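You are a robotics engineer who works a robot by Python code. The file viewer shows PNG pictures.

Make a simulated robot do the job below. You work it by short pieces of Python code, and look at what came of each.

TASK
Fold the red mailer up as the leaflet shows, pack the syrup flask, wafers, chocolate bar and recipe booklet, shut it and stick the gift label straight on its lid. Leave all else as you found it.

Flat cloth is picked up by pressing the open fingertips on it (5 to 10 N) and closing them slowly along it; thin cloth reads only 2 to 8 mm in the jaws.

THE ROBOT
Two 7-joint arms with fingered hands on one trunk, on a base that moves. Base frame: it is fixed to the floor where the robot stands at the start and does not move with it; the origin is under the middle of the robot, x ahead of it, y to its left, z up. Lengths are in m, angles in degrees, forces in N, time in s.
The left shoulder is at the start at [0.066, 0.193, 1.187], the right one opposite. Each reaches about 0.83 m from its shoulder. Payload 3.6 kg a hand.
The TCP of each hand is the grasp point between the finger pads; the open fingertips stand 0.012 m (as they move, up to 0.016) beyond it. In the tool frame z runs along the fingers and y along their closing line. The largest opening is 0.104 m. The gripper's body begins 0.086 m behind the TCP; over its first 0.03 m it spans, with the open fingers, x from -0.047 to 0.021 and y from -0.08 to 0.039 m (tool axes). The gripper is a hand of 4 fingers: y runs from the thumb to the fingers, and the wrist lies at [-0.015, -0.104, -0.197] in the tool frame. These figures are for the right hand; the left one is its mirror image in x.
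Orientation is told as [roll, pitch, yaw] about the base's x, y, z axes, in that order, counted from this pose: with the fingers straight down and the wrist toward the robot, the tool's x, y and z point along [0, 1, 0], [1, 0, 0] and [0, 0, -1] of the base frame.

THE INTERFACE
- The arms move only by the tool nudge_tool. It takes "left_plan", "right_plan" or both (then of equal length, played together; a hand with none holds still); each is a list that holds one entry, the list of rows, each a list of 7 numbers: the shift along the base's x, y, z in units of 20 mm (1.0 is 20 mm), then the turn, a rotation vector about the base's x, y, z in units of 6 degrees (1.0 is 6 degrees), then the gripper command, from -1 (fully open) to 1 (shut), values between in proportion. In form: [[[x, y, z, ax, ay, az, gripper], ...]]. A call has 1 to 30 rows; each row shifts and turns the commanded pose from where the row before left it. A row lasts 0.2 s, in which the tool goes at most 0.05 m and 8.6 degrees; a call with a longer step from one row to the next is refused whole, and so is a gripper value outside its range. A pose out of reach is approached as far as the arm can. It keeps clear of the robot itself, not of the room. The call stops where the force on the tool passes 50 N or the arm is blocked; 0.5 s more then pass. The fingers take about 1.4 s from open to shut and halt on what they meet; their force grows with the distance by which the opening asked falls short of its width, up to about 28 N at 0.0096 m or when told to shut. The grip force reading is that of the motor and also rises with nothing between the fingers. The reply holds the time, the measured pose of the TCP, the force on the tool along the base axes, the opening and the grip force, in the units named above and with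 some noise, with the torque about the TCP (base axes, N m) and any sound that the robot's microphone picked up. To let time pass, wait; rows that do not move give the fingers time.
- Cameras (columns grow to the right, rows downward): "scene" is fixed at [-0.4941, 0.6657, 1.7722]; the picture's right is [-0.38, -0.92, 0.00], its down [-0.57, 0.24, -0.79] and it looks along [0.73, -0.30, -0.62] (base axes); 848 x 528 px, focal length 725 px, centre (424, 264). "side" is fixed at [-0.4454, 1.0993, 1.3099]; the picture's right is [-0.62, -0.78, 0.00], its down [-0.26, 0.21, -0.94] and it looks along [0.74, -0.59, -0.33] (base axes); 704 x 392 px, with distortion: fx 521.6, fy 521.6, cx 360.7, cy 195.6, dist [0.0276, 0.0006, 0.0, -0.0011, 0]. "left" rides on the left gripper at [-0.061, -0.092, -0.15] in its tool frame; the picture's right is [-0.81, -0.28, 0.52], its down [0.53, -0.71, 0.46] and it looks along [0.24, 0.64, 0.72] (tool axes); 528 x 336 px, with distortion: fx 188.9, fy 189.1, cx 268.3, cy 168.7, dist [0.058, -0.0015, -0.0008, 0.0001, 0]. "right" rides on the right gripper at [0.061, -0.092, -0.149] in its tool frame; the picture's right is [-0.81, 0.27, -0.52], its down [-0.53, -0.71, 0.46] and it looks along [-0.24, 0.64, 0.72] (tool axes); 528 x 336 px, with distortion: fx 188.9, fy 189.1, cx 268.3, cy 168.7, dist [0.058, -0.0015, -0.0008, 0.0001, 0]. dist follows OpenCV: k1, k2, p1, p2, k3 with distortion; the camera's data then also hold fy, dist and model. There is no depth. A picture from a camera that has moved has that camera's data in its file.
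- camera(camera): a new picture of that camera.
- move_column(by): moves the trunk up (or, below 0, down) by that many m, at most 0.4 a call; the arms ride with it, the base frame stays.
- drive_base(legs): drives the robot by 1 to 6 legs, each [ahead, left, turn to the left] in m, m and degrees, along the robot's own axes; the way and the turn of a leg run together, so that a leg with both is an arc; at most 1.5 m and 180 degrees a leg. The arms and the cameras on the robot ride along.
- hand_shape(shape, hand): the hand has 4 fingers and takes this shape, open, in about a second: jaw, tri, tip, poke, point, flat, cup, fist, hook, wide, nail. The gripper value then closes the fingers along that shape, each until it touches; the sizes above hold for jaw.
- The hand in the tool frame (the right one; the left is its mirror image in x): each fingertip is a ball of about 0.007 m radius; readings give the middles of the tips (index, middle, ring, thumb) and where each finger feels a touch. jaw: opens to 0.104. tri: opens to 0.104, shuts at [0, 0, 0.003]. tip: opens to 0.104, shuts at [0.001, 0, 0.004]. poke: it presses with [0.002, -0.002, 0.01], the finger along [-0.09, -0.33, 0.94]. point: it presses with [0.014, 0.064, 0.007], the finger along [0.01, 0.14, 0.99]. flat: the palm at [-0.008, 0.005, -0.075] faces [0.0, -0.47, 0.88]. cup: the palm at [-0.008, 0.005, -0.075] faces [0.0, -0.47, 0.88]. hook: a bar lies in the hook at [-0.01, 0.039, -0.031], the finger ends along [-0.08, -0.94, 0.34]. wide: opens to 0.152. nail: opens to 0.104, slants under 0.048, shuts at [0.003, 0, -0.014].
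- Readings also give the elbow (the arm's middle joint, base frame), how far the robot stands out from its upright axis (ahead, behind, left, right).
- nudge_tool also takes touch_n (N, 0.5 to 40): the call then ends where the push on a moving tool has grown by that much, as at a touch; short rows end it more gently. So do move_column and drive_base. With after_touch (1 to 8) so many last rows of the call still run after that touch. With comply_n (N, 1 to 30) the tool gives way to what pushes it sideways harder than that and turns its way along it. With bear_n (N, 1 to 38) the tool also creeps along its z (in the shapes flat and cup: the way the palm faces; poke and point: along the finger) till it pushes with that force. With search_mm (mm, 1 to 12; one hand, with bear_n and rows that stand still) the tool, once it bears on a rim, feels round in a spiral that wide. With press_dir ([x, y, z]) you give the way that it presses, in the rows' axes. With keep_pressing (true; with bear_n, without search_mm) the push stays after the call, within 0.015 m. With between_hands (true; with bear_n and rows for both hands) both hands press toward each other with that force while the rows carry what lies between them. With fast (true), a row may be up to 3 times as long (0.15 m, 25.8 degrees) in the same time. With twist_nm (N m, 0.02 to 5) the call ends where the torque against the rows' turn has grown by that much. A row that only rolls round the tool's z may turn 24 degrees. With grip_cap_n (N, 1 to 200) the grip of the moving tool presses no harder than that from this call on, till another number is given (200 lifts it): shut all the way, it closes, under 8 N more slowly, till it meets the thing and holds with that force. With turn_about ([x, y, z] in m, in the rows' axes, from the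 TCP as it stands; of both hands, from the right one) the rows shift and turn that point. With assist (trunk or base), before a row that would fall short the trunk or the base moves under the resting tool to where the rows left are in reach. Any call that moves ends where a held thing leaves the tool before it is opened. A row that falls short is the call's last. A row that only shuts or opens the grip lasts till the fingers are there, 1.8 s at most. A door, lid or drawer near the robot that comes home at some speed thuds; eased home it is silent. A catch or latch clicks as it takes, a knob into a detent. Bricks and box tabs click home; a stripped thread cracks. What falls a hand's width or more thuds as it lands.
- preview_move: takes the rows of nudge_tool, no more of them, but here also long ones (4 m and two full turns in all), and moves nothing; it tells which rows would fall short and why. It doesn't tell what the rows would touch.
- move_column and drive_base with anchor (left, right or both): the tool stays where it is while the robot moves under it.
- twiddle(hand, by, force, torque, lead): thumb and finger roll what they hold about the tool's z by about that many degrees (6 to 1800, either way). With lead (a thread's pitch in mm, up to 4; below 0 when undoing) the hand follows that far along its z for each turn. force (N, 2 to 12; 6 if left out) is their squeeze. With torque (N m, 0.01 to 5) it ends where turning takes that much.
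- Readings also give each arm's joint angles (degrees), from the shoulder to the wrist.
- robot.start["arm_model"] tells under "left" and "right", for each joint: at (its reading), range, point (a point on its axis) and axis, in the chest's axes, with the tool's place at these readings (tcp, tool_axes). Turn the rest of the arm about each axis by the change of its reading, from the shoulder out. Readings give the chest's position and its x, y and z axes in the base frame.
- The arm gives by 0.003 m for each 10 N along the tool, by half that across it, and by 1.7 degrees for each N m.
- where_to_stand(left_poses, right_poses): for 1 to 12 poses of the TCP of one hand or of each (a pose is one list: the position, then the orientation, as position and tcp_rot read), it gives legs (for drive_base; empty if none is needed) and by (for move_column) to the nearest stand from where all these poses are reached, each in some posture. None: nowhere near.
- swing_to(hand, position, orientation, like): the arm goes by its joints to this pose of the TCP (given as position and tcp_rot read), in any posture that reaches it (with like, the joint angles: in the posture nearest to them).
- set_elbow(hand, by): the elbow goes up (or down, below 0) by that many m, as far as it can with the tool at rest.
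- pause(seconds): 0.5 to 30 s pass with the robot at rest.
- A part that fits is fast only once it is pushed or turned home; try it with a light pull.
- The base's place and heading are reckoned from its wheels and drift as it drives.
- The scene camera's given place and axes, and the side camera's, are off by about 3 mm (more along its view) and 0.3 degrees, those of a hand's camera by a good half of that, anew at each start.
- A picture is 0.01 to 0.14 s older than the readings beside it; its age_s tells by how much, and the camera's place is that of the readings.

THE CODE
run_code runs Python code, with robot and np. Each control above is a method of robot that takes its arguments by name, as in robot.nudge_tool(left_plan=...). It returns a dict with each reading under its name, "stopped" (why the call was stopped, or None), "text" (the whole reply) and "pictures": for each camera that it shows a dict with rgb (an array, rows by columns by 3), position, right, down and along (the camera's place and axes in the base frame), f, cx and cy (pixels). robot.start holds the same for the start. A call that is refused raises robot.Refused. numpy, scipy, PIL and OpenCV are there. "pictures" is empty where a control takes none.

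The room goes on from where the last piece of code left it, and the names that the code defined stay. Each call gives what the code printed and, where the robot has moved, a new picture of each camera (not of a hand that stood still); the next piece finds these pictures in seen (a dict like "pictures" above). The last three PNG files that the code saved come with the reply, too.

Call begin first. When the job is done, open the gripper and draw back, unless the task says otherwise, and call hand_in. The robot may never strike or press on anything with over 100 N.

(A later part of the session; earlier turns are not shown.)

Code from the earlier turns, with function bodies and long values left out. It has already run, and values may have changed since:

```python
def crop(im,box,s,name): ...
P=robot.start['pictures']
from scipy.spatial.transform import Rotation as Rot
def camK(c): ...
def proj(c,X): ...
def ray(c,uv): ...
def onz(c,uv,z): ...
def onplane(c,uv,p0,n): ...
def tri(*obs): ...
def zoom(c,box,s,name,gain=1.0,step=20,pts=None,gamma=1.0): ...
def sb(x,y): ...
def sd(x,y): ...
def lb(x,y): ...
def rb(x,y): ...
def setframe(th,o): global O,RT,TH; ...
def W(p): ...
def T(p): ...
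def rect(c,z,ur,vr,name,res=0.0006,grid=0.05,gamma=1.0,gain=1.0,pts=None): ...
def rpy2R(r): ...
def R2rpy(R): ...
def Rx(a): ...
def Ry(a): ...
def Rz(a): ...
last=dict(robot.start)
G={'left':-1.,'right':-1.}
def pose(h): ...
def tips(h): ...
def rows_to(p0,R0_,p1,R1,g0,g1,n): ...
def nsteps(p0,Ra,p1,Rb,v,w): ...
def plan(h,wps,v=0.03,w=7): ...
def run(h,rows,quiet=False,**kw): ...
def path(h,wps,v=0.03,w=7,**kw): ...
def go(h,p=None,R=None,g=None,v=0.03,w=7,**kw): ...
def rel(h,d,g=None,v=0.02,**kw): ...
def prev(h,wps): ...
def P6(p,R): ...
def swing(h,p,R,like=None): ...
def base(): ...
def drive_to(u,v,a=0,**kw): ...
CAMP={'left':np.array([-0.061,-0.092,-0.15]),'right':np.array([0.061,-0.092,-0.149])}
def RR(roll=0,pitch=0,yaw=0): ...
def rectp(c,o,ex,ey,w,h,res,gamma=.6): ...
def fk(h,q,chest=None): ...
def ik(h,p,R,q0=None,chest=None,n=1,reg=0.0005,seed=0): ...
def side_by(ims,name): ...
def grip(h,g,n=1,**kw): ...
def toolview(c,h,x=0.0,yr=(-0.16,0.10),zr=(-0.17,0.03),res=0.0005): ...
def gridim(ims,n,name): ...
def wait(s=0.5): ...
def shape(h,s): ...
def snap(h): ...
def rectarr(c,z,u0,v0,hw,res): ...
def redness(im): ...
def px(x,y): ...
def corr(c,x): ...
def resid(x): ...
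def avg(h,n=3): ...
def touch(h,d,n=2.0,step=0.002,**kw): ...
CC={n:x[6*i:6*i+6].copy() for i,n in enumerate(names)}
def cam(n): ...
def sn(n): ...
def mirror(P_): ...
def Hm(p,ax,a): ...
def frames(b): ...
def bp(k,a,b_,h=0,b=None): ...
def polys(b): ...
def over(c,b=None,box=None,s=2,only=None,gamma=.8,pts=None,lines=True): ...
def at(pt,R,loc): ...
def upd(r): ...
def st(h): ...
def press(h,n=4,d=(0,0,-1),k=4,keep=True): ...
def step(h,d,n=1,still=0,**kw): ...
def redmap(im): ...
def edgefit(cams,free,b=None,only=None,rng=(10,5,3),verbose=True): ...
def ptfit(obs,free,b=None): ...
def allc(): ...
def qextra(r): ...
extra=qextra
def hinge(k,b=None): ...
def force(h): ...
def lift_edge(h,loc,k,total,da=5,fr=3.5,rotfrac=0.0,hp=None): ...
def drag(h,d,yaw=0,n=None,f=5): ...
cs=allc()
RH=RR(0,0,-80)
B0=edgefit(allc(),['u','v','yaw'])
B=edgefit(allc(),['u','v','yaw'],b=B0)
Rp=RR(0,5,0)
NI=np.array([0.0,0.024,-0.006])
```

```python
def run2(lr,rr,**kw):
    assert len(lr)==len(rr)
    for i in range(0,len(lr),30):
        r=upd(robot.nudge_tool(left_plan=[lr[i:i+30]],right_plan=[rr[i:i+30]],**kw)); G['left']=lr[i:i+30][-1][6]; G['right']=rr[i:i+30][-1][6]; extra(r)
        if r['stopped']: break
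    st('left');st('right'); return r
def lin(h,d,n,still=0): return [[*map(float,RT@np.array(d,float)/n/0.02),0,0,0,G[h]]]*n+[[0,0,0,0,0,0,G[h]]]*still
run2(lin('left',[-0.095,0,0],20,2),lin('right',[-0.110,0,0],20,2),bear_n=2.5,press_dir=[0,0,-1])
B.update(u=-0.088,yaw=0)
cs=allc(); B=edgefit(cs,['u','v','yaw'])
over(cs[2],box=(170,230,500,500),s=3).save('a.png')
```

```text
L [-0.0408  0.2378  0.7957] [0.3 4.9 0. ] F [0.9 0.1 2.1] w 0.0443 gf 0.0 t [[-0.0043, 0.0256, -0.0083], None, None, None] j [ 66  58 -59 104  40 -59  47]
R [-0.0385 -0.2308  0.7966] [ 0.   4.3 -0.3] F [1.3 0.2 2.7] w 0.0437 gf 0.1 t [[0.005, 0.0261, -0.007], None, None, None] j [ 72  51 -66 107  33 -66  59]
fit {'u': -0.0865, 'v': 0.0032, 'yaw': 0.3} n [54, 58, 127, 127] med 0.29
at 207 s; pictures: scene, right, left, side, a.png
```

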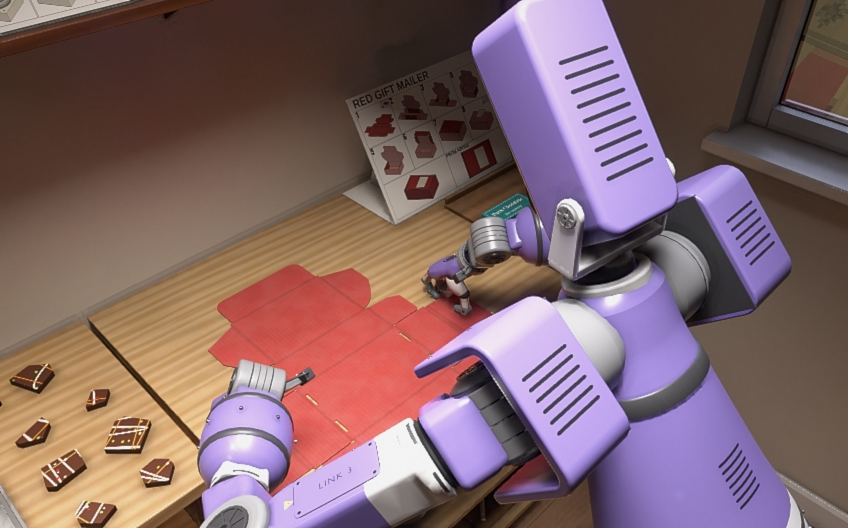

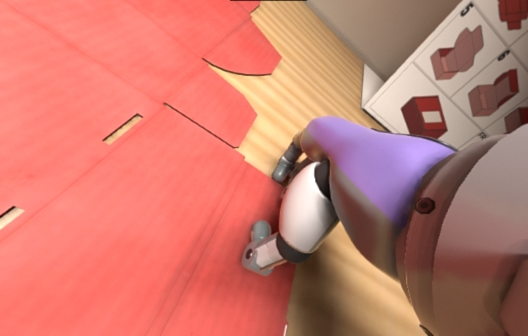

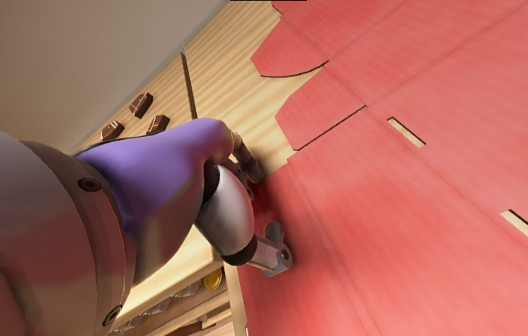

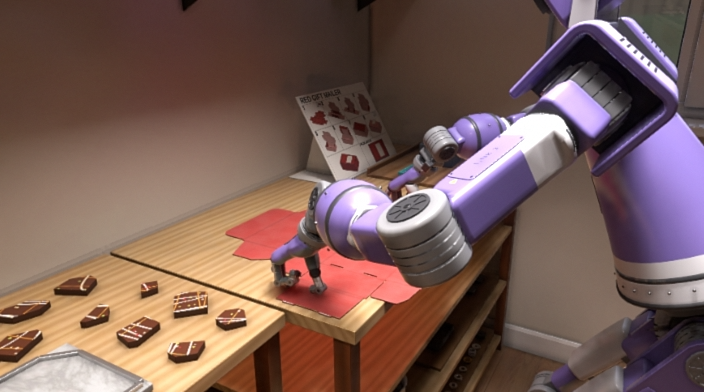

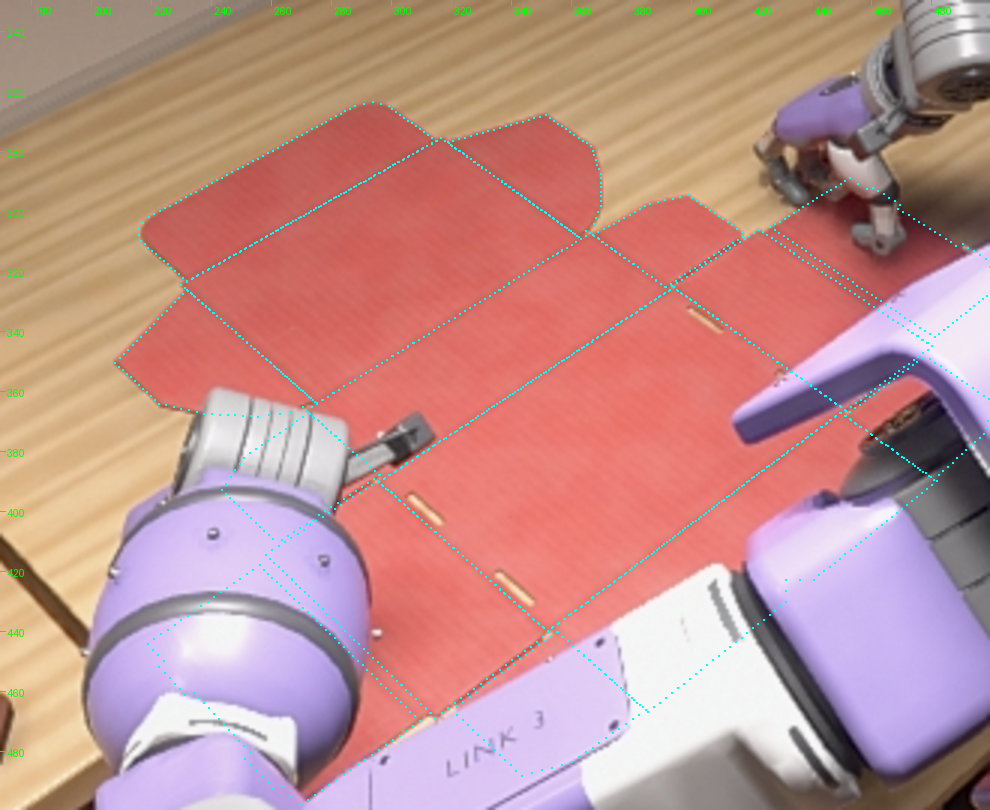

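```python
run2(lin('left',[0.005,0,0.06],3),lin('right',[0.005,0,0.06],3))
shape('left','jaw'); grip('left',0.1,quiet=True)
RH=RR(0,0,-45); hp=bp('base',-0.025,0.0)
go('left',[hp[0],hp[1],0.86],RH,quiet=True); go('left',[hp[0],hp[1],0.823],RH,quiet=True)
touch('left',[0,0,-0.02],3,0.001); press('left',10)
Rp=RR(0,5,18); NI=np.array([0.005,0.025,-0.0058])
e=bp('dustR',0.288,-0.128); dirn=np.array([np.cos(np.radians(-19)),np.sin(np.radians(-19)),0]); print(e)
q=e+dirn*0.008
print(ik('right',at([q[0],q[1],0.80],Rp,NI),Rp))
```

```text
L [-0.0356  0.2366  0.8564] [0.3 4.9 0. ] F [-0.2  0.1  0.2] w 0.0439 gf 0.0 t  j [ 71  61 -55 108  46 -66  46]
R [-0.0356 -0.2304  0.854 ] [-0.   4.4 -0.3] F [ 0.4  0.1 -0.2] w 0.0438 gf 0.0 t  j [ 76  53 -63 112  39 -73  57]
jaw [[-0.006, 0.0576, 0.003], [0.0115, 0.0589, 0.0047], [0.0275, 0.0591, -0.0007], [0.0, -0.0586, 0.0016]] 0.1031
  >> stopped in row 11 (left hand): the force on the tool changed by as much as was asked; the commanded pose now lies on the row's line, as far along as the tool got
L [-0.1129  0.0011  0.8154] [ -0.1   0.2 -45.2] F [0.8 0.  0.3] w 0.0476 gf 0.0 t [[-0.0105, 0.0323, 0.0115], None, None, None] j [ 70  41 -68 116  40 -60  25]
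L [-0.113   0.0009  0.8153] [ -0.2  -0.1 -45.4] F [-0.9  0.   9. ] w 0.0471 gf 0.1 t [[-0.0102, 0.0314, 0.0119], None, None, [-0.0036, -0.0344, 0.0114]] j [ 70  41 -68 116  40 -60  25]
[ 0.2022 -0.1233  0.8015]
[(np.float64(0.1268787314647384), array([ 97.151 ,   0.8618, -77.7565,  11.2346,  78.4412, -35.384 ,  -8.9639]), np.float64(9.234634043014236), array([-0.1928, -0.2027,  1.0861]))]
at 218 s; pictures: scene, right, left, side
```

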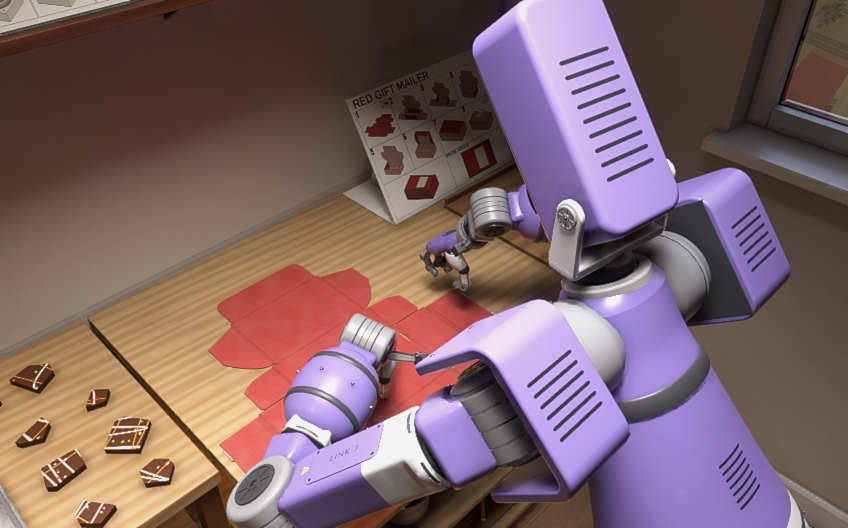

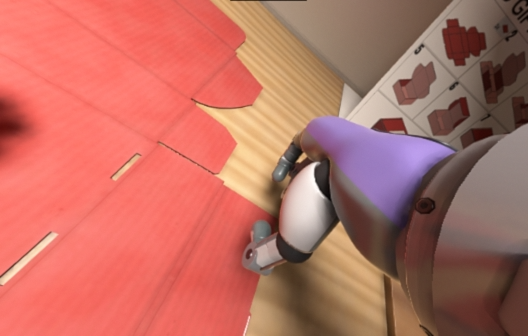

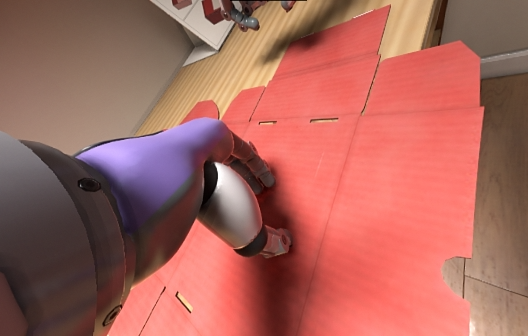

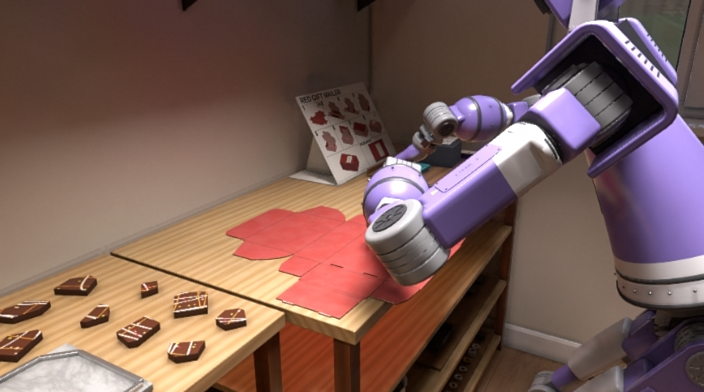

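```python
rel('left',[0,0,0.02],quiet=True)
r=upd(robot.move_column(by=-0.08,anchor='both')); extra(r); st('left');st('right'); print(T(last['chest position']),last['chest axes'],last['trunk travel left (down, up)'])
print(ik('right',at([q[0],q[1],0.80],Rp,NI),Rp))
```

```text
L [-0.1129  0.0027  0.8298] [ -0.    0.3 -45.3] F [ 0.9 -0.1 -0.1] w 0.0477 gf 0.1 t  j [ 82  42 -61 127  49 -74  29]
R [-0.0352 -0.2306  0.8545] [ 0.   4.3 -0.3] F [0.2 0.9 0.6] w 0.0438 gf 0.1 t  j [ 88  55 -57 119  48 -84  56]
[-0.4917 -0.0358  1.1172] [[0.7829, 0.3181, -0.5347], [-0.3764, 0.9264, 0.0], [0.4954, 0.2013, 0.845]] [-0.337, 0.199]
[(np.float64(0.00015527161511654107), array([105.9264,   8.7358, -64.4341,  30.3577,  61.6569, -55.0588,   1.1241]), np.float64(28.357703093726315), array([-0.1706, -0.2483,  1.0304]))]
at 221 s; pictures: scene, left, side
```

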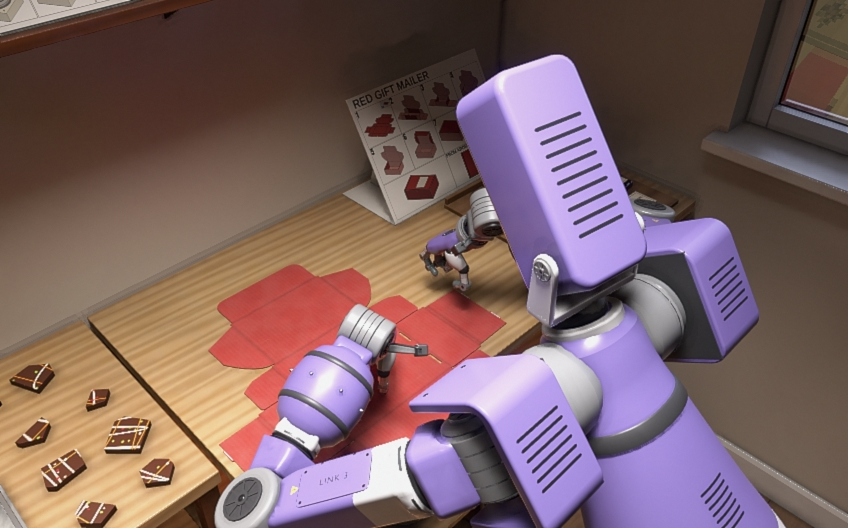

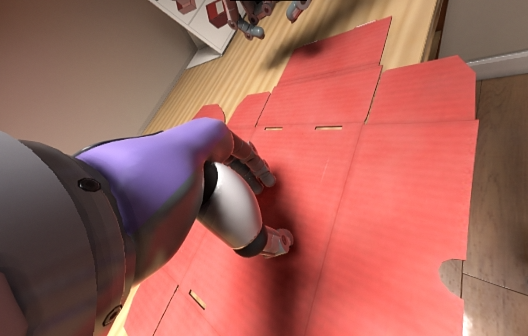

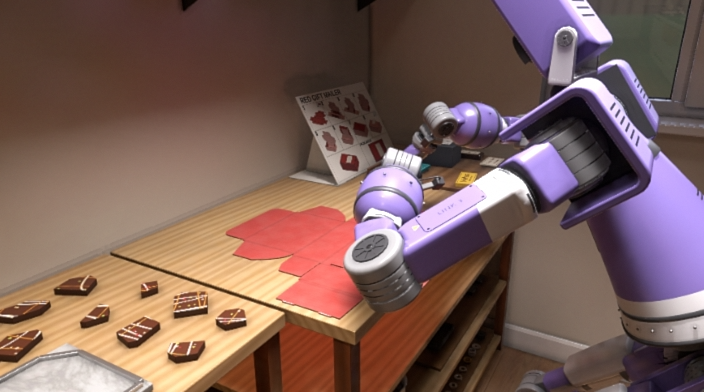

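```python
touch('left',[0,0,-0.025],3,0.001); press('left',10)
Rp=RR(0,5,-12)
go('right',at([q[0],q[1],0.85],Rp,NI),Rp,quiet=True); go('right',at([q[0],q[1],0.810],Rp,NI),Rp,quiet=True)
touch('right',[0,0,-0.02],2.5,0.001); step('right',[0,0,-0.0006],1,3); p,R=pose('right'); print(e,p+R@NI)
for i in range(10):
    step('right',-dirn*0.002,1,3)
    if force('right')@dirn>5: break
B=edgefit(allc(),['u','v','yaw'])
```

```text
>> stopped in row 18 (left hand): the force on the tool changed by as much as was asked; the commanded pose now lies on the row's line, as far along as the tool got
L [-0.1118  0.0032  0.8154] [  0.    0.2 -45.2] F [-0.1  0.2  1.6] w 0.0478 gf 0.0 t [[-0.0103, 0.032, 0.0119], None, None, None] j [ 81  42 -62 126  47 -72  28]
L [-0.1116  0.0018  0.8148] [  0.    0.2 -45.3] F [-0.1  0.3  8.9] w 0.0467 gf 0.0 t [[-0.0095, 0.032, 0.012], None, None, [-0.0038, -0.0356, 0.0118]] j [ 81  42 -62 126  47 -72  28]
  >> stopped in row 15 (right hand): the force on the tool changed by as much as was asked; the commanded pose now lies on the row's line, as far along as the tool got
R [ 0.184  -0.126   0.7951] [  0.1   4.9 -12.1] F [0.6 0.1 1.6] w 0.0436 gf 0.0 t [[0.0049, 0.0254, -0.0061], None, None, None] j [104   5 -61  35  36 -65  43]
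R [ 0.1839 -0.1256  0.7953] [  0.    4.8 -12.1] F [-0.2 -0.1  3. ] w 0.0432 gf 0.0 t [[0.0052, 0.0265, -0.0065], None, None, None] j [104   5 -61  36  36 -65  43]
[ 0.2022 -0.1233  0.8015] [ 0.2098 -0.126   0.799 ]
R [ 0.1824 -0.1252  0.7958] [ -0.    4.9 -12.1] F [ 0.9 -0.3  2.3] w 0.0448 gf 0.1 t [[0.0056, 0.0275, -0.0062], None, None, None] j [103   5 -61  37  36 -65  44]
R [ 0.1811 -0.1242  0.7965] [ -0.    4.9 -12.1] F [ 0.9 -0.3  2.5] w 0.0432 gf 0.1 t [[0.005, 0.0258, -0.0063], None, None, None] j [103   6 -61  38  36 -66  44]
R [ 0.1797 -0.1242  0.7962] [  0.1   4.8 -12. ] F [ 1.2 -0.3  3.5] w 0.0436 gf 0.0 t [[0.0048, 0.0257, -0.0056], None, None, None] j [103   6 -61  40  36 -66  45]
R [ 0.1767 -0.1236  0.7962] [  0.1   4.9 -12.1] F [1.4 0.4 3.1] w 0.0441 gf 0.0 t [[0.0038, 0.0263, -0.0067], None, None, None] j [102   7 -61  40  35 -67  45]
R [ 0.1758 -0.1227  0.7969] [  0.1   4.8 -12.1] F [ 2.7 -1.   4. ] w 0.0443 gf 0.2 t [[0.0032, 0.0268, -0.0072], None, None, None] j [102   7 -61  42  35 -67  46]
R [ 0.1752 -0.122   0.7979] [  0.2   4.6 -12.1] F [ 5.2 -1.1  4.9] w 0.0457 gf 0.1 t [[0.0021, 0.0267, -0.0086], None, None, None] j [102   8 -61  43  35 -68  46]
fit {'u': -0.0867, 'v': 0.0036, 'yaw': 0.0} n [94, 40, 181, 141] med 0.42
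at 240 s; pictures: scene, right, left, side
```

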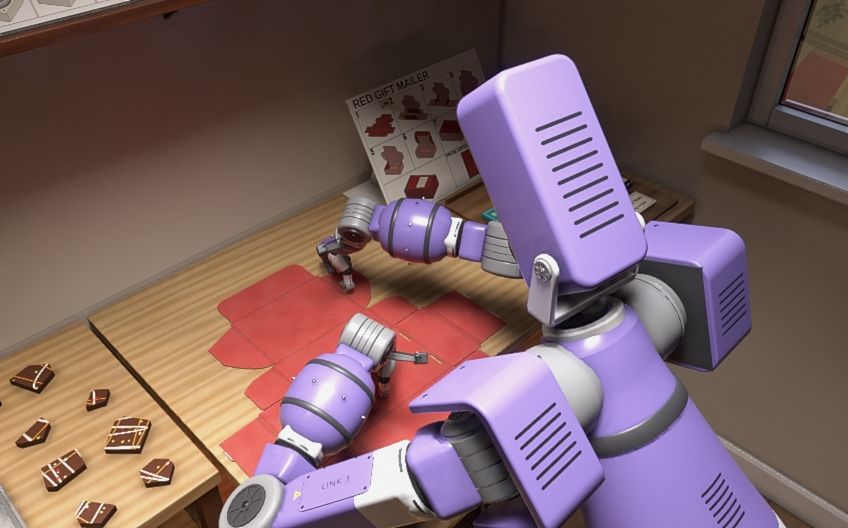

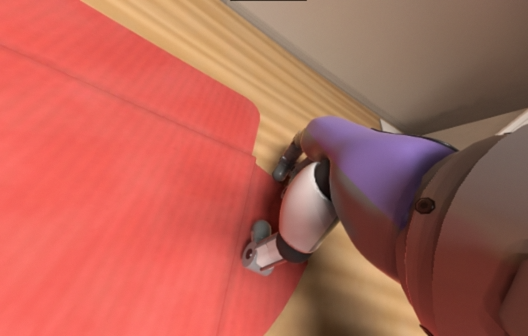

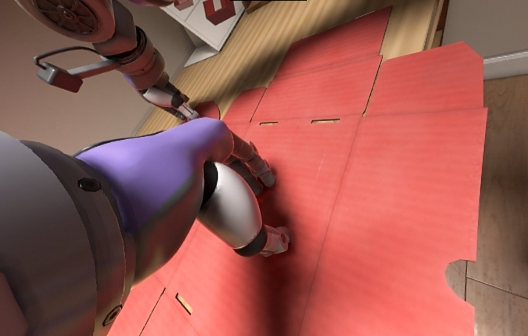

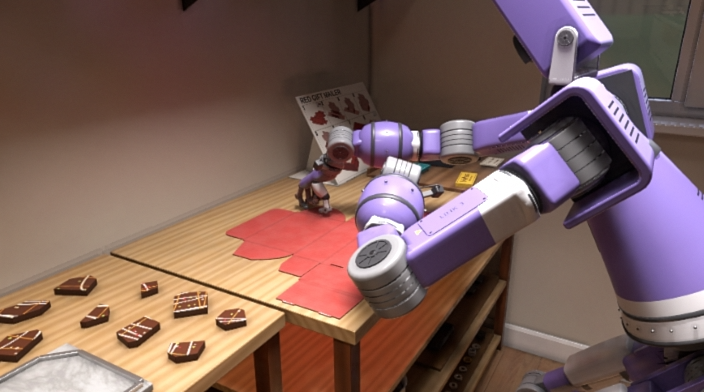

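```python
def arc_rows(h,loc,hp_,ax,angs,drs=None,rotfrac=1.0,pR=None):
    p,R=pose(h) if pR is None else pR; c0=p+R@loc; r=c0-hp_; along=ax*(r@ax); r=r-along; rows=[]; pc,Rc=p,R
    for i,a in enumerate(angs):
        rr=Rot.from_rotvec(ax*np.radians(a)).apply(r); rr*=1+(drs[i] if drs is not None else 0)/np.linalg.norm(rr)
        Rn_=Rot.from_rotvec(ax*np.radians(a*rotfrac)).as_matrix()@R; pn=hp_+along+rr-Rn_@loc
        rows+=rows_to(pc,Rc,pn,Rn_,G[h],G[h],1); pc,Rc=pn,Rn_
    return rows
hp_,ax=hinge('back'); print(hp_,ax)
angs=[1,3,6,10,15,20,25,30,35,40,45,50]
rows=arc_rows('right',NI,hp_,ax,angs,-np.linspace(0.0012,0.003,len(angs)),0.8)
run('right',rows+[[0,0,0,0,0,0,G['right']]]*2)
st('left')
```

```text
[-0.0105  0.0037  0.8015] [ 0.0004 -1.      0.    ]
R [ 0.1045 -0.1218  0.9391] [  9.3 -34.  -14.7] F [-0.1 -0.2  0.1] w 0.0432 gf 0.0 t  j [ 91  32 -64 108  -1 -81  78]
L [-0.1121  0.0018  0.815 ] [ -0.1  -0.3 -45.3] F [-0.7  0.2  9.7] w 0.0454 gf 0.6 t [[-0.0107, 0.0299, 0.0116], None, None, [-0.003, -0.0341, 0.0106]] j [ 80  42 -62 126  47 -72  28]
at 243 s; pictures: scene, right, side
```

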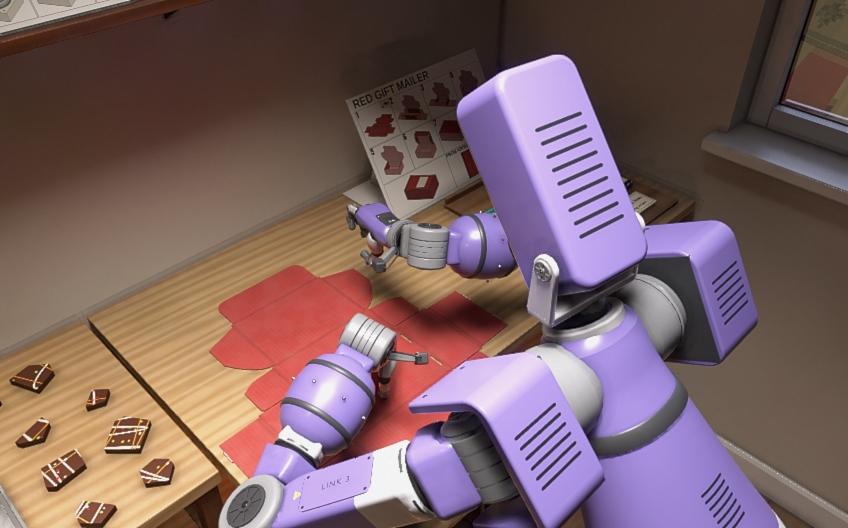

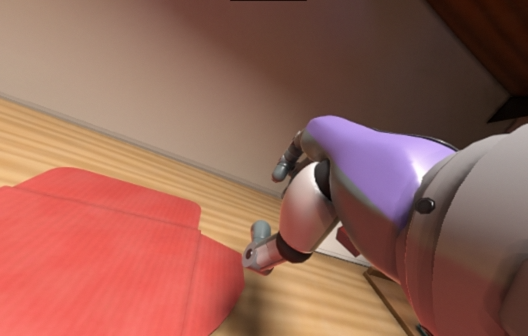

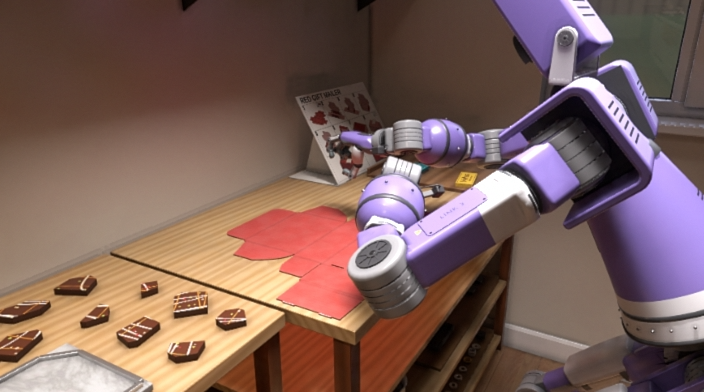

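```python
B=edgefit(allc(),['u','v','yaw'])
e=bp('dustR',0.288,-0.128); q=e+dirn*0.008
grip('right',0.3,quiet=True); NI=np.array([0.005,0.020,-0.0058])
Rp=RR(0,5,-15)
go('right',at([q[0],q[1],0.85],Rp,NI),Rp,quiet=True); go('right',at([q[0],q[1],0.808],Rp,NI),Rp,quiet=True)
touch('right',[0,0,-0.02],2.5,0.001); step('right',[0,0,-0.0002],1,3); p,R=pose('right'); print(e,p+R@NI,last['right_fingertips'])
for i in range(10):
    step('right',-dirn*0.0015+[0,0,0.00015],1,3)
    if force('right')@dirn>3.5: break
for i in range(4):
    step('right',-dirn*0.0003+[0,0,0.002],1,3); print(last['right_fingertips'][0])
over(cam('right'),box=(160,100,360,300),s=5).save('a.png')
```

```text
fit {'u': -0.091, 'v': 0.0056, 'yaw': -0.3} n [109, 61, 183, 145] med 0.48
  >> stopped in row 12 (right hand): the force on the tool changed by as much as was asked; the commanded pose now lies on the row's line, as far along as the tool got
R [ 0.1825 -0.1265  0.7951] [ -0.4   5.  -15. ] F [ 0.2 -0.2  1.3] w 0.0364 gf 0.0 t [[0.0044, 0.0225, -0.007], None, None, None] j [103   4 -59  35  32 -66  45]
R [ 0.1827 -0.1261  0.7954] [ -0.3   4.9 -15. ] F [ 0.2 -0.5  1.5] w 0.0358 gf 0.1 t [[0.0049, 0.0224, -0.006], None, None, None] j [103   4 -59  35  32 -66  46]
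[ 0.1962 -0.1241  0.8015] [ 0.2037 -0.1265  0.7994] [[0.0025, 0.0249, -0.0139], [-0.009, -0.0039, -0.0472], [-0.0255, -0.0066, -0.0561], [0.0021, -0.0257, -0.0156]]
R [ 0.1818 -0.1251  0.7949] [ -0.3   4.9 -14.9] F [ 0.6 -0.5  2.6] w 0.0366 gf 0.1 t [[0.0057, 0.0221, -0.0076], None, None, None] j [103   4 -59  36  32 -67  46]
R [ 0.1803 -0.1245  0.7956] [ -0.3   4.9 -14.9] F [1.  0.  2.4] w 0.0361 gf 0.2 t [[0.0049, 0.0221, -0.0053], None, None, None] j [102   5 -59  37  32 -67  46]
R [ 0.1788 -0.125   0.7955] [ -0.3   4.9 -15. ] F [0.6 0.2 2.5] w 0.037 gf 0.1 t [[0.0048, 0.0217, -0.0068], None, None, None] j [102   5 -59  38  32 -68  47]
R [ 0.1774 -0.1245  0.7954] [ -0.3   4.9 -15. ] F [ 0.9 -0.5  2.6] w 0.0362 gf 0.1 t [[0.0052, 0.0223, -0.0053], None, None, None] j [102   5 -59  39  32 -68  47]
R [ 0.1767 -0.1251  0.7952] [ -0.3   4.9 -15. ] F [ 1.5 -0.1  3. ] w 0.0365 gf 0.1 t [[0.0036, 0.0218, -0.0074], None, None, None] j [102   6 -59  40  32 -69  48]
R [ 0.1734 -0.1236  0.7954] [ -0.3   4.9 -15. ] F [ 2.3 -0.8  2.6] w 0.037 gf 0.0 t [[0.003, 0.0215, -0.0084], None, None, None] j [102   6 -59  41  32 -69  48]
R [ 0.1741 -0.1236  0.7959] [ -0.2   4.8 -14.8] F [ 5.3 -1.2  3.9] w 0.0376 gf 0.1 t [[0.0023, 0.0224, -0.0079], None, None, None] j [101   6 -59  42  32 -70  48]
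R [ 0.1736 -0.1239  0.7962] [ -0.3   4.9 -15. ] F [ 5.8 -2.1  0.8] w 0.037 gf 0.1 t [[-0.001, 0.0223, -0.0077], None, None, None] j [101   6 -59  42  32 -70  48]
[0.0008, 0.0256, -0.0133]
R [ 0.1731 -0.1245  0.798 ] [ -0.3   5.  -15.1] F [ 6.5 -2.1 -0.2] w 0.0357 gf 0.0 t [[0.0014, 0.021, -0.0065], None, None, None] j [101   7 -59  43  32 -70  48]
[0.0017, 0.0248, -0.0138]
R [ 0.1731 -0.1252  0.8006] [ -0.3   5.1 -15.1] F [ 4.7 -2.3 -0.3] w 0.0357 gf 0.1 t [[0.0011, 0.0199, -0.007], None, None, None] j [102   6 -59  43  32 -71  48]
[0.0017, 0.0248, -0.0138]
R [ 0.1728 -0.1235  0.8028] [ -0.3   5.1 -15.1] F [ 3.9 -1.9 -0.4] w 0.0357 gf 0.1 t [[0.0011, 0.0212, -0.007], None, None, None] j [102   7 -59  43  32 -71  48]
[0.0017, 0.0248, -0.0138]
at 263 s; pictures: scene, right, side, a.png
```

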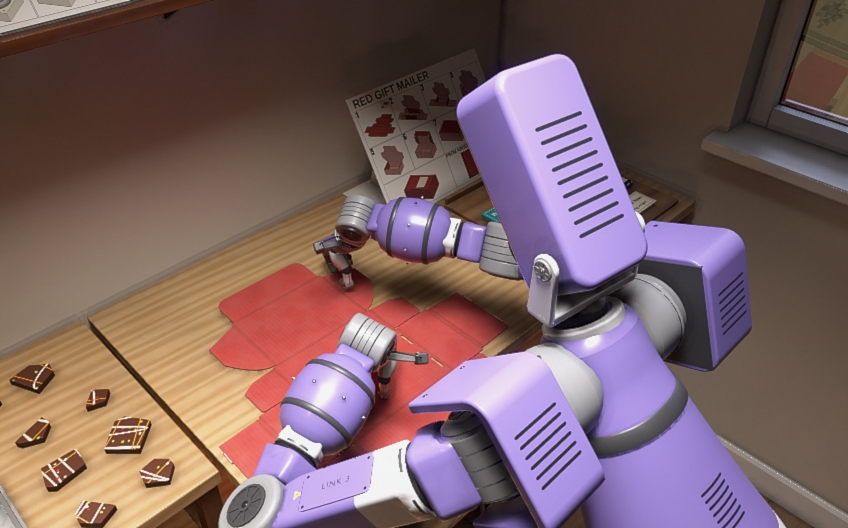

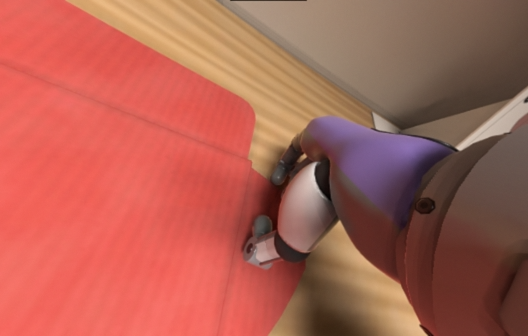

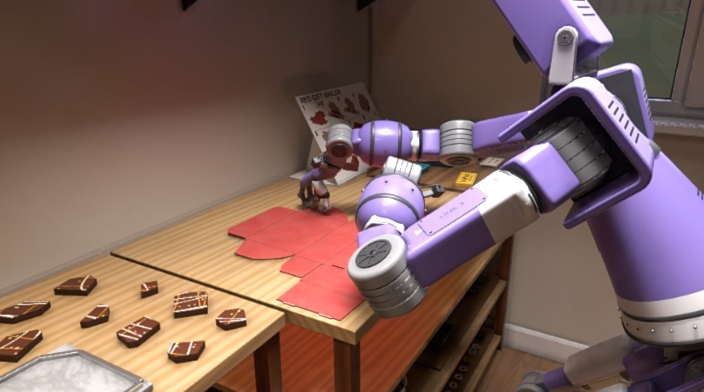

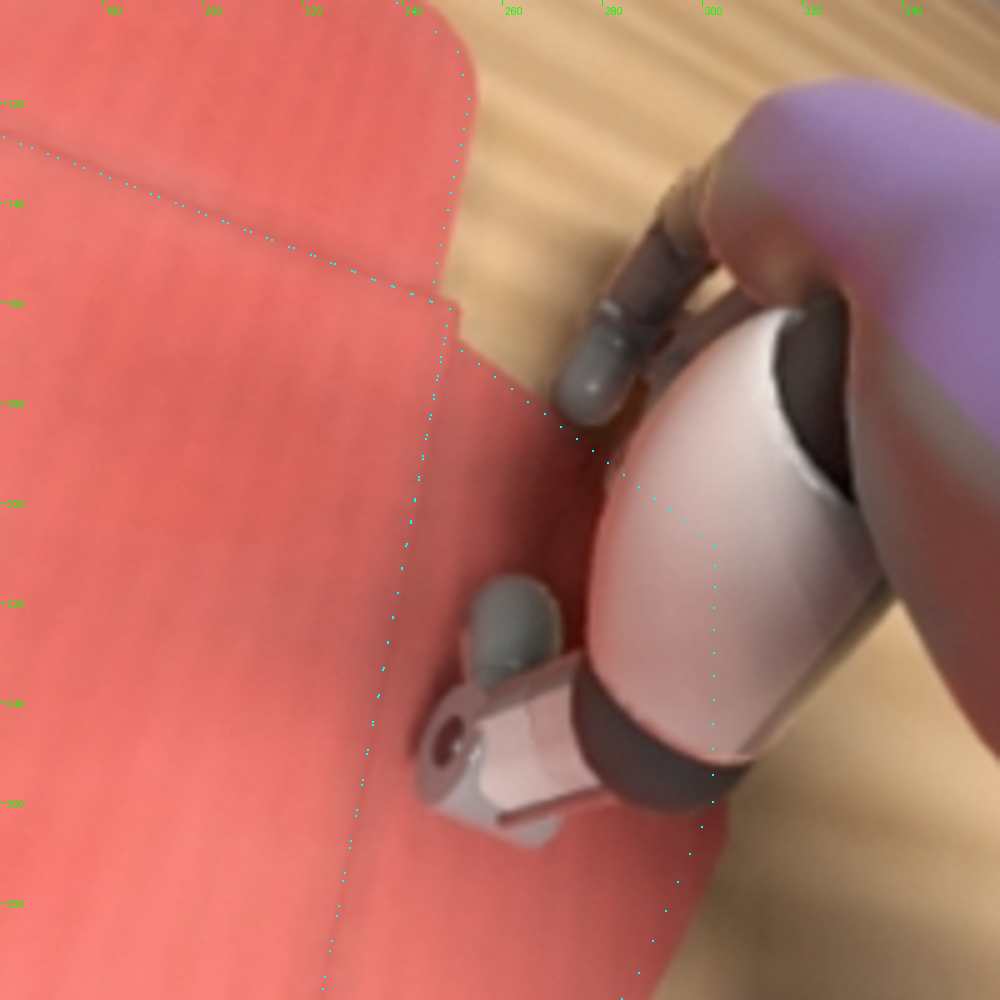

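```python
def lift_bear(h,loc,k,total,nrm_loc,pan,da=6,fr=4.5,rotfrac=0.8,nrow=3,minf=1.0):
    hp_,ax=hinge(k); done=0
    while done<total-1e-6:
        p,R=pose(h); r=p+R@loc-hp_; r-=ax*(r@ax); er=r/np.linalg.norm(r); et=np.cross(ax,er)
        em=Rot.from_rotvec(ax*np.radians(da/2)).apply(er); d=-(em*nrm_loc[0]+ax*nrm_loc[1])
        rows=arc_rows(h,loc,hp_,ax,np.arange(1,nrow+1)*da/nrow,None,rotfrac)
        res=run(h,rows,quiet=True,bear_n=fr,press_dir=list(map(float,RT@d/np.linalg.norm(d)))); done+=da; f=force(h)
        p,R=pose(h); r=p+R@loc-hp_; r-=ax*(r@ax); er=r/np.linalg.norm(r); et=np.cross(ax,er)
        print('ang %.1f r %.4f Fr %.1f Ft %.2f Fax %.1f'%(np.degrees(np.arcsin(er[2])),np.linalg.norm(r),f@er,f@et,f@ax),last.get(h+'_touch'),last['time'])
        if res['stopped'] or (f@er<minf): break
lift_bear('right',np.array([0.001,0.020,-0.0065]),'back',48,(0.94,0.3),'dustR',fr=4)
st('left')
```

```text
ang 7.8 r 0.2079 Fr 2.7 Ft -0.57 Fax 2.8 [[0.0033, 0.0214, -0.0066], None, None, None] 263.7
ang 13.8 r 0.2072 Fr 0.2 Ft 0.16 Fax 0.5 None 264.8
L [-0.1125  0.0018  0.815 ] [ -0.3  -0.3 -45.4] F [-2.   0.8  9.9] w 0.0452 gf 0.8 t [[-0.0101, 0.0271, 0.0118], [0.0072, 0.0282, 0.0115], None, [-0.0034, -0.0347, 0.0108]] j [ 80  42 -62 126  47 -72  28]
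at 265 s; pictures: scene, right, side
```

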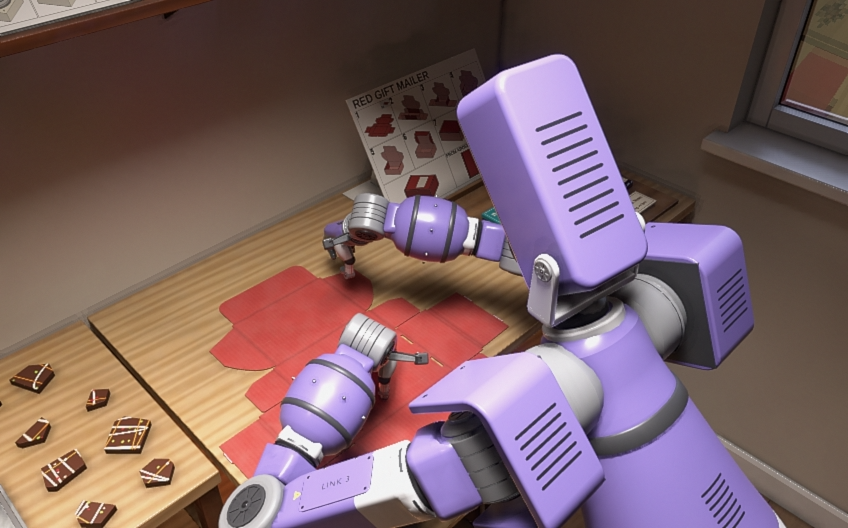

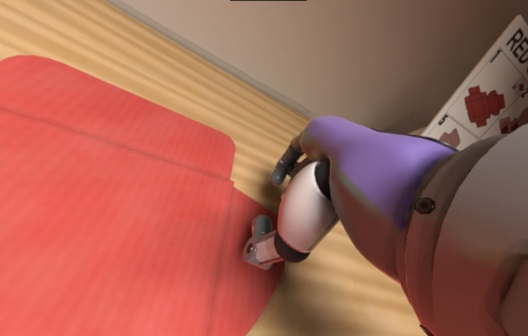

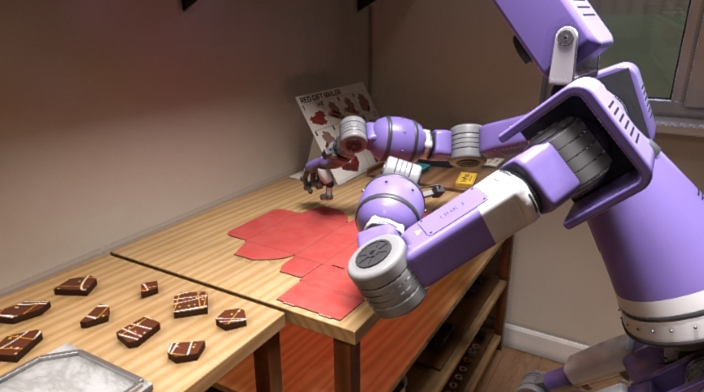

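```python
rel('right',[0,0,0.03],quiet=True); rel('left',[0,0,0.05],quiet=True)
B=edgefit(allc(),['u','v','yaw'])
Rp=RR(0,5,0); NI=np.array([0.0,0.024,-0.006])
go('left',[-0.02,0.22,0.89],Rp,quiet=True); shape('left','nail'); grip('left',0.15,quiet=True); grip('right',0.15,quiet=True)
es={}
for h,s in(('left',1),('right',-1)):
    e=bp('inL' if s>0 else 'inR',0.072,0.235*s)+[0.010,0,0]; es[h]=e
    go(h,at([e[0],e[1],0.85],Rp,NI),Rp,quiet=True); go(h,at([e[0],e[1],0.810],Rp,NI),Rp,quiet=True)
    touch(h,[0,0,-0.02],2.5,0.001); step(h,[0,0,-0.0007],1,3)
tgt=-0.165+0.072+0.001
run2(lin('left',[tgt-es['left'][0],0,0],18,2),lin('right',[tgt-es['right'][0],0,0],18,2),bear_n=2.5,press_dir=[0,0,-1])
run2(lin('left',[0.005,0,0.12],5),lin('right',[0.005,0,0.12],5))
B.update(u=-0.165,yaw=0)
cs=allc(); B=edgefit(cs,['u','v','yaw'])
```

```text
fit {'u': -0.0933, 'v': 0.0065, 'yaw': -0.6} n [114, 49, 166, 144] med 0.46
nail [[-0.0001, 0.0571, 0.0024], [0.0093, -0.0041, -0.0462], [0.0252, -0.007, -0.0562], [-0.0006, -0.059, 0.0021]] 0.0977
  >> stopped in row 14 (left hand): the force on the tool changed by as much as was asked; the commanded pose now lies on the row's line, as far along as the tool got
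L [-0.0334  0.2421  0.7968] [0.3 4.7 0.2] F [-0.1 -0.3  0.9] w 0.0441 gf 0.1 t [[-0.0057, 0.0264, -0.0061], None, None, None] j [ 75  63 -51 112  47 -69  45]
L [-0.0334  0.242   0.7966] [0.2 4.6 0.2] F [-0.6 -0.3  1.8] w 0.0441 gf 0.0 t [[-0.0043, 0.0266, -0.0061], None, None, None] j [ 74  63 -51 112  47 -69  45]
  >> stopped in row 13 (right hand): the force on the tool changed by as much as was asked; the commanded pose now lies on the row's line, as far along as the tool got
R [-0.0377 -0.229   0.7961] [-0.2  5.  -0.2] F [-0.1  0.7  1. ] w 0.0433 gf 0.1 t [[0.0038, 0.0258, -0.0059], None, None, None] j [ 75  52 -52 117  39 -81  53]
R [-0.0376 -0.2288  0.7963] [-0.1  4.7 -0.2] F [-0.1  0.3  2.7] w 0.0429 gf 0.1 t [[0.0052, 0.0252, -0.0061], None, None, None] j [ 75  52 -52 117  39 -81  53]
L [-0.1162  0.2415  0.7951] [0.3 4.7 0.1] F [0.9 0.2 2.6] w 0.0438 gf 0.0 t [[-0.0039, 0.0256, -0.0076], None, None, None] j [ 65  76 -50 130  44 -66  57]
R [-0.1165 -0.2284  0.7955] [-0.3  5.  -0.1] F [1.  0.1 2. ] w 0.0446 gf 0.1 t [[0.0027, 0.0251, -0.0089], None, None, None] j [ 67  60 -51 134  36 -84  62]
L [-0.112  0.241  0.916] [0.2 4.9 0.2] F [ 0.5  0.2 -0.2] w 0.0439 gf 0.0 t  j [ 79  77 -39 133  64 -82  51]
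R [-0.1106 -0.229   0.916 ] [-0.2  5.  -0.1] F [-0.6  0.1 -1.1] w 0.0436 gf 0.0 t  j [  83   57  -41  136   55 -100   60]
fit {'u': -0.1633, 'v': 0.0071, 'yaw': -0.1} n [94, 109, 118, 133] med 0.54
at 292 s; pictures: scene, right, left, side
```

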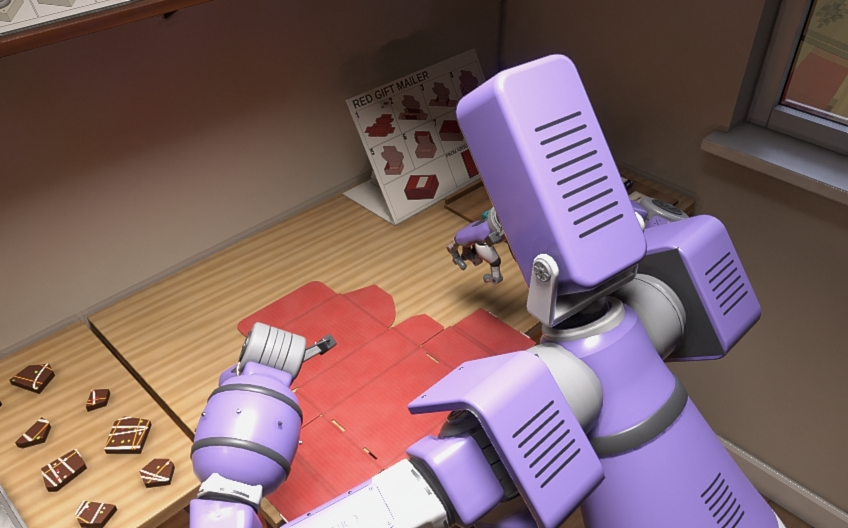

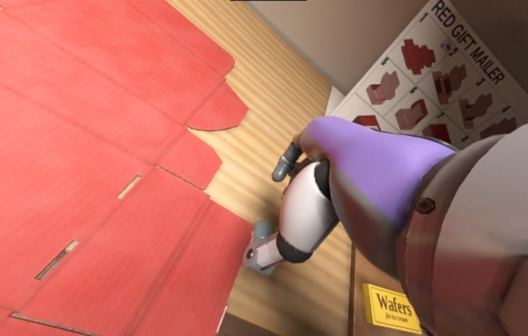

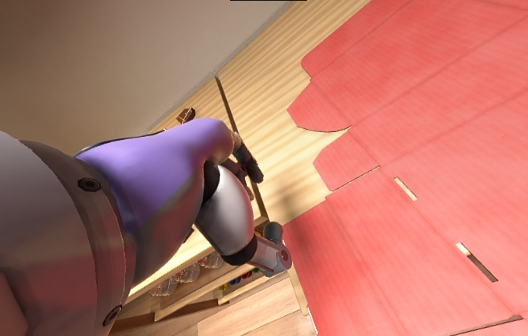

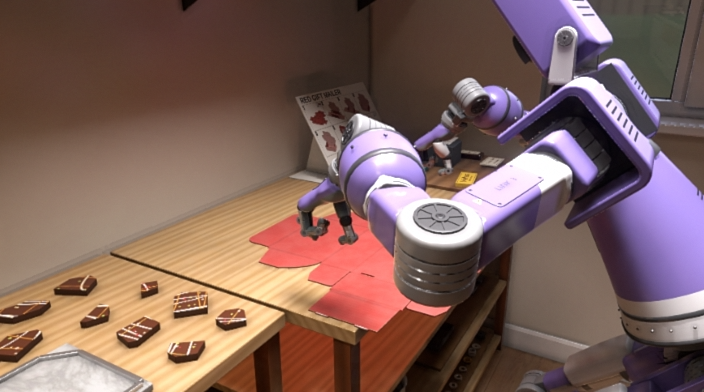

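```python
FIX={}
for n in('scene','side'):
    c=corr(P[n],CC[n]); K,d,R,p=camK(c); FIX[n]=(T(p),R@RT)
def fixc(c,n):
    if n in FIX:
        c=dict(c); c['position']=W(FIX[n][0]); c['right'],c['down'],c['along']=FIX[n][1]@RT.T; return c
    return corr(c,CC[n])
def cam(n): return fixc(robot.camera(camera=n)['pictures'][n],n)
def sn(n): return fixc(seen[n],n)
def meanfit(n=3,free=('u','v','yaw'),hands=('left','right'),only=None):
    o=[]
    for i in range(n):
        wait(0.5); b=edgefit([cam(h) for h in hands],list(free),verbose=False,only=only); o.append([b[k] for k in free])
    o=np.array(o); print(o); return o.mean(0)
m0=meanfit(); B=edgefit([cam('scene'),cam('side')],['u','v','yaw'])
r=upd(robot.drive_base(legs=[[-0.11,0,0]])); extra(r); print(base())
m1=meanfit(); print(m1-m0)
```

```text
[[-0.1637  0.0082 -0.2451]
 [-0.1638  0.0081 -0.2291]
 [-0.1637  0.0081 -0.2315]]
fit {'u': -0.1625, 'v': 0.0058, 'yaw': 0.1} n [120, 128] med 0.27
(array([-0.6674, -0.0373]), np.float64(0.14663973953181397))
[[-0.1639  0.0075  0.1314]
 [-0.1639  0.0074  0.1417]
 [-0.1639  0.0075  0.1289]]
[-0.0002 -0.0007  0.3692]
at 297 s; pictures: scene, right, left, side
```

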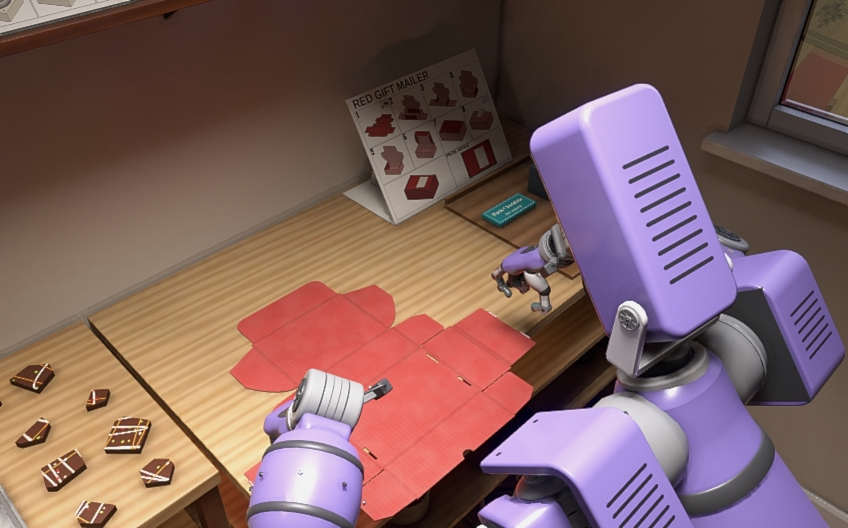

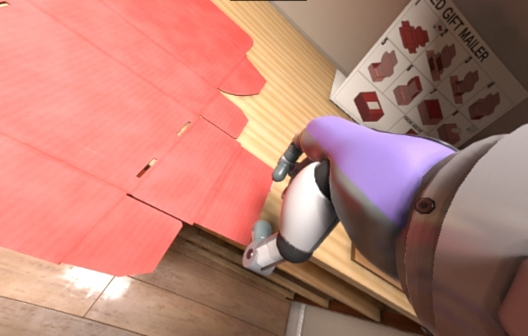

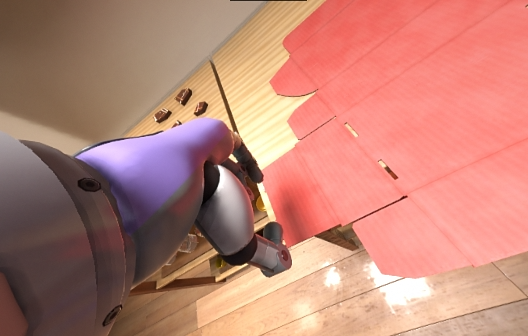

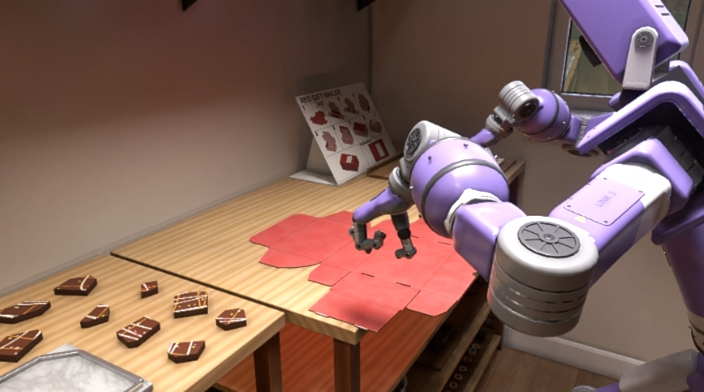

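```python
B.update(u=-0.1635,v=0.007,yaw=0.1)
go('right',[-0.09,-0.24,0.95],RR(0,0,0))
shape('right','hook')
go('left',[-0.15,0.12,1.0],RR(0,-20,-25),quiet=True)
Rl=RR(0,-42,-50); c=np.array([-0.17,-0.04,1.06]); p=c-Rl@CAMP['left']
go('left',p,Rl)
ims=[]
for g in(-1,0,):
    grip('right',g,quiet=True); wait(0.7); print(g,last['right_fingertips'],last['right_grip_width'])
    ims.append(toolview(cam('left'),'right',0.002,(-0.16,0.10),(-0.22,0.025),0.00035))
grip('right',-1,quiet=True)
gridim(ims,2,'a.png')
```

```text
R [-0.0912 -0.2383  0.9484] [-0.3  0.2  0. ] F [0.  0.1 0.5] w 0.0436 gf 0.1 t  j [ 93  46 -43 110  49 -94  44]
hook [[0.0089, 0.0331, -0.017], [-0.0109, 0.0363, -0.0094], [-0.0282, 0.032, -0.0149], [0.0485, 0.0483, -0.0408]] 0.0401
L [-0.0144 -0.1316  1.0092] [ -0.2 -42.4 -49.8] F [-0.1 -0.2 -0.5] w 0.0439 gf 0.0 t  j [ 94  20 -53  90  53 -35   8]
-1 [[0.0089, 0.0331, -0.017], [-0.0109, 0.0363, -0.0094], [-0.0282, 0.032, -0.0149], [0.0485, 0.0483, -0.0408]] 0.0401
0 [[0.0072, 0.0106, -0.0328], [-0.0101, 0.0124, -0.0292], [-0.0264, 0.0089, -0.0334], [0.049, 0.0479, -0.0424]] 0.0201
at 308 s; pictures: scene, right, left, side, a.png
```

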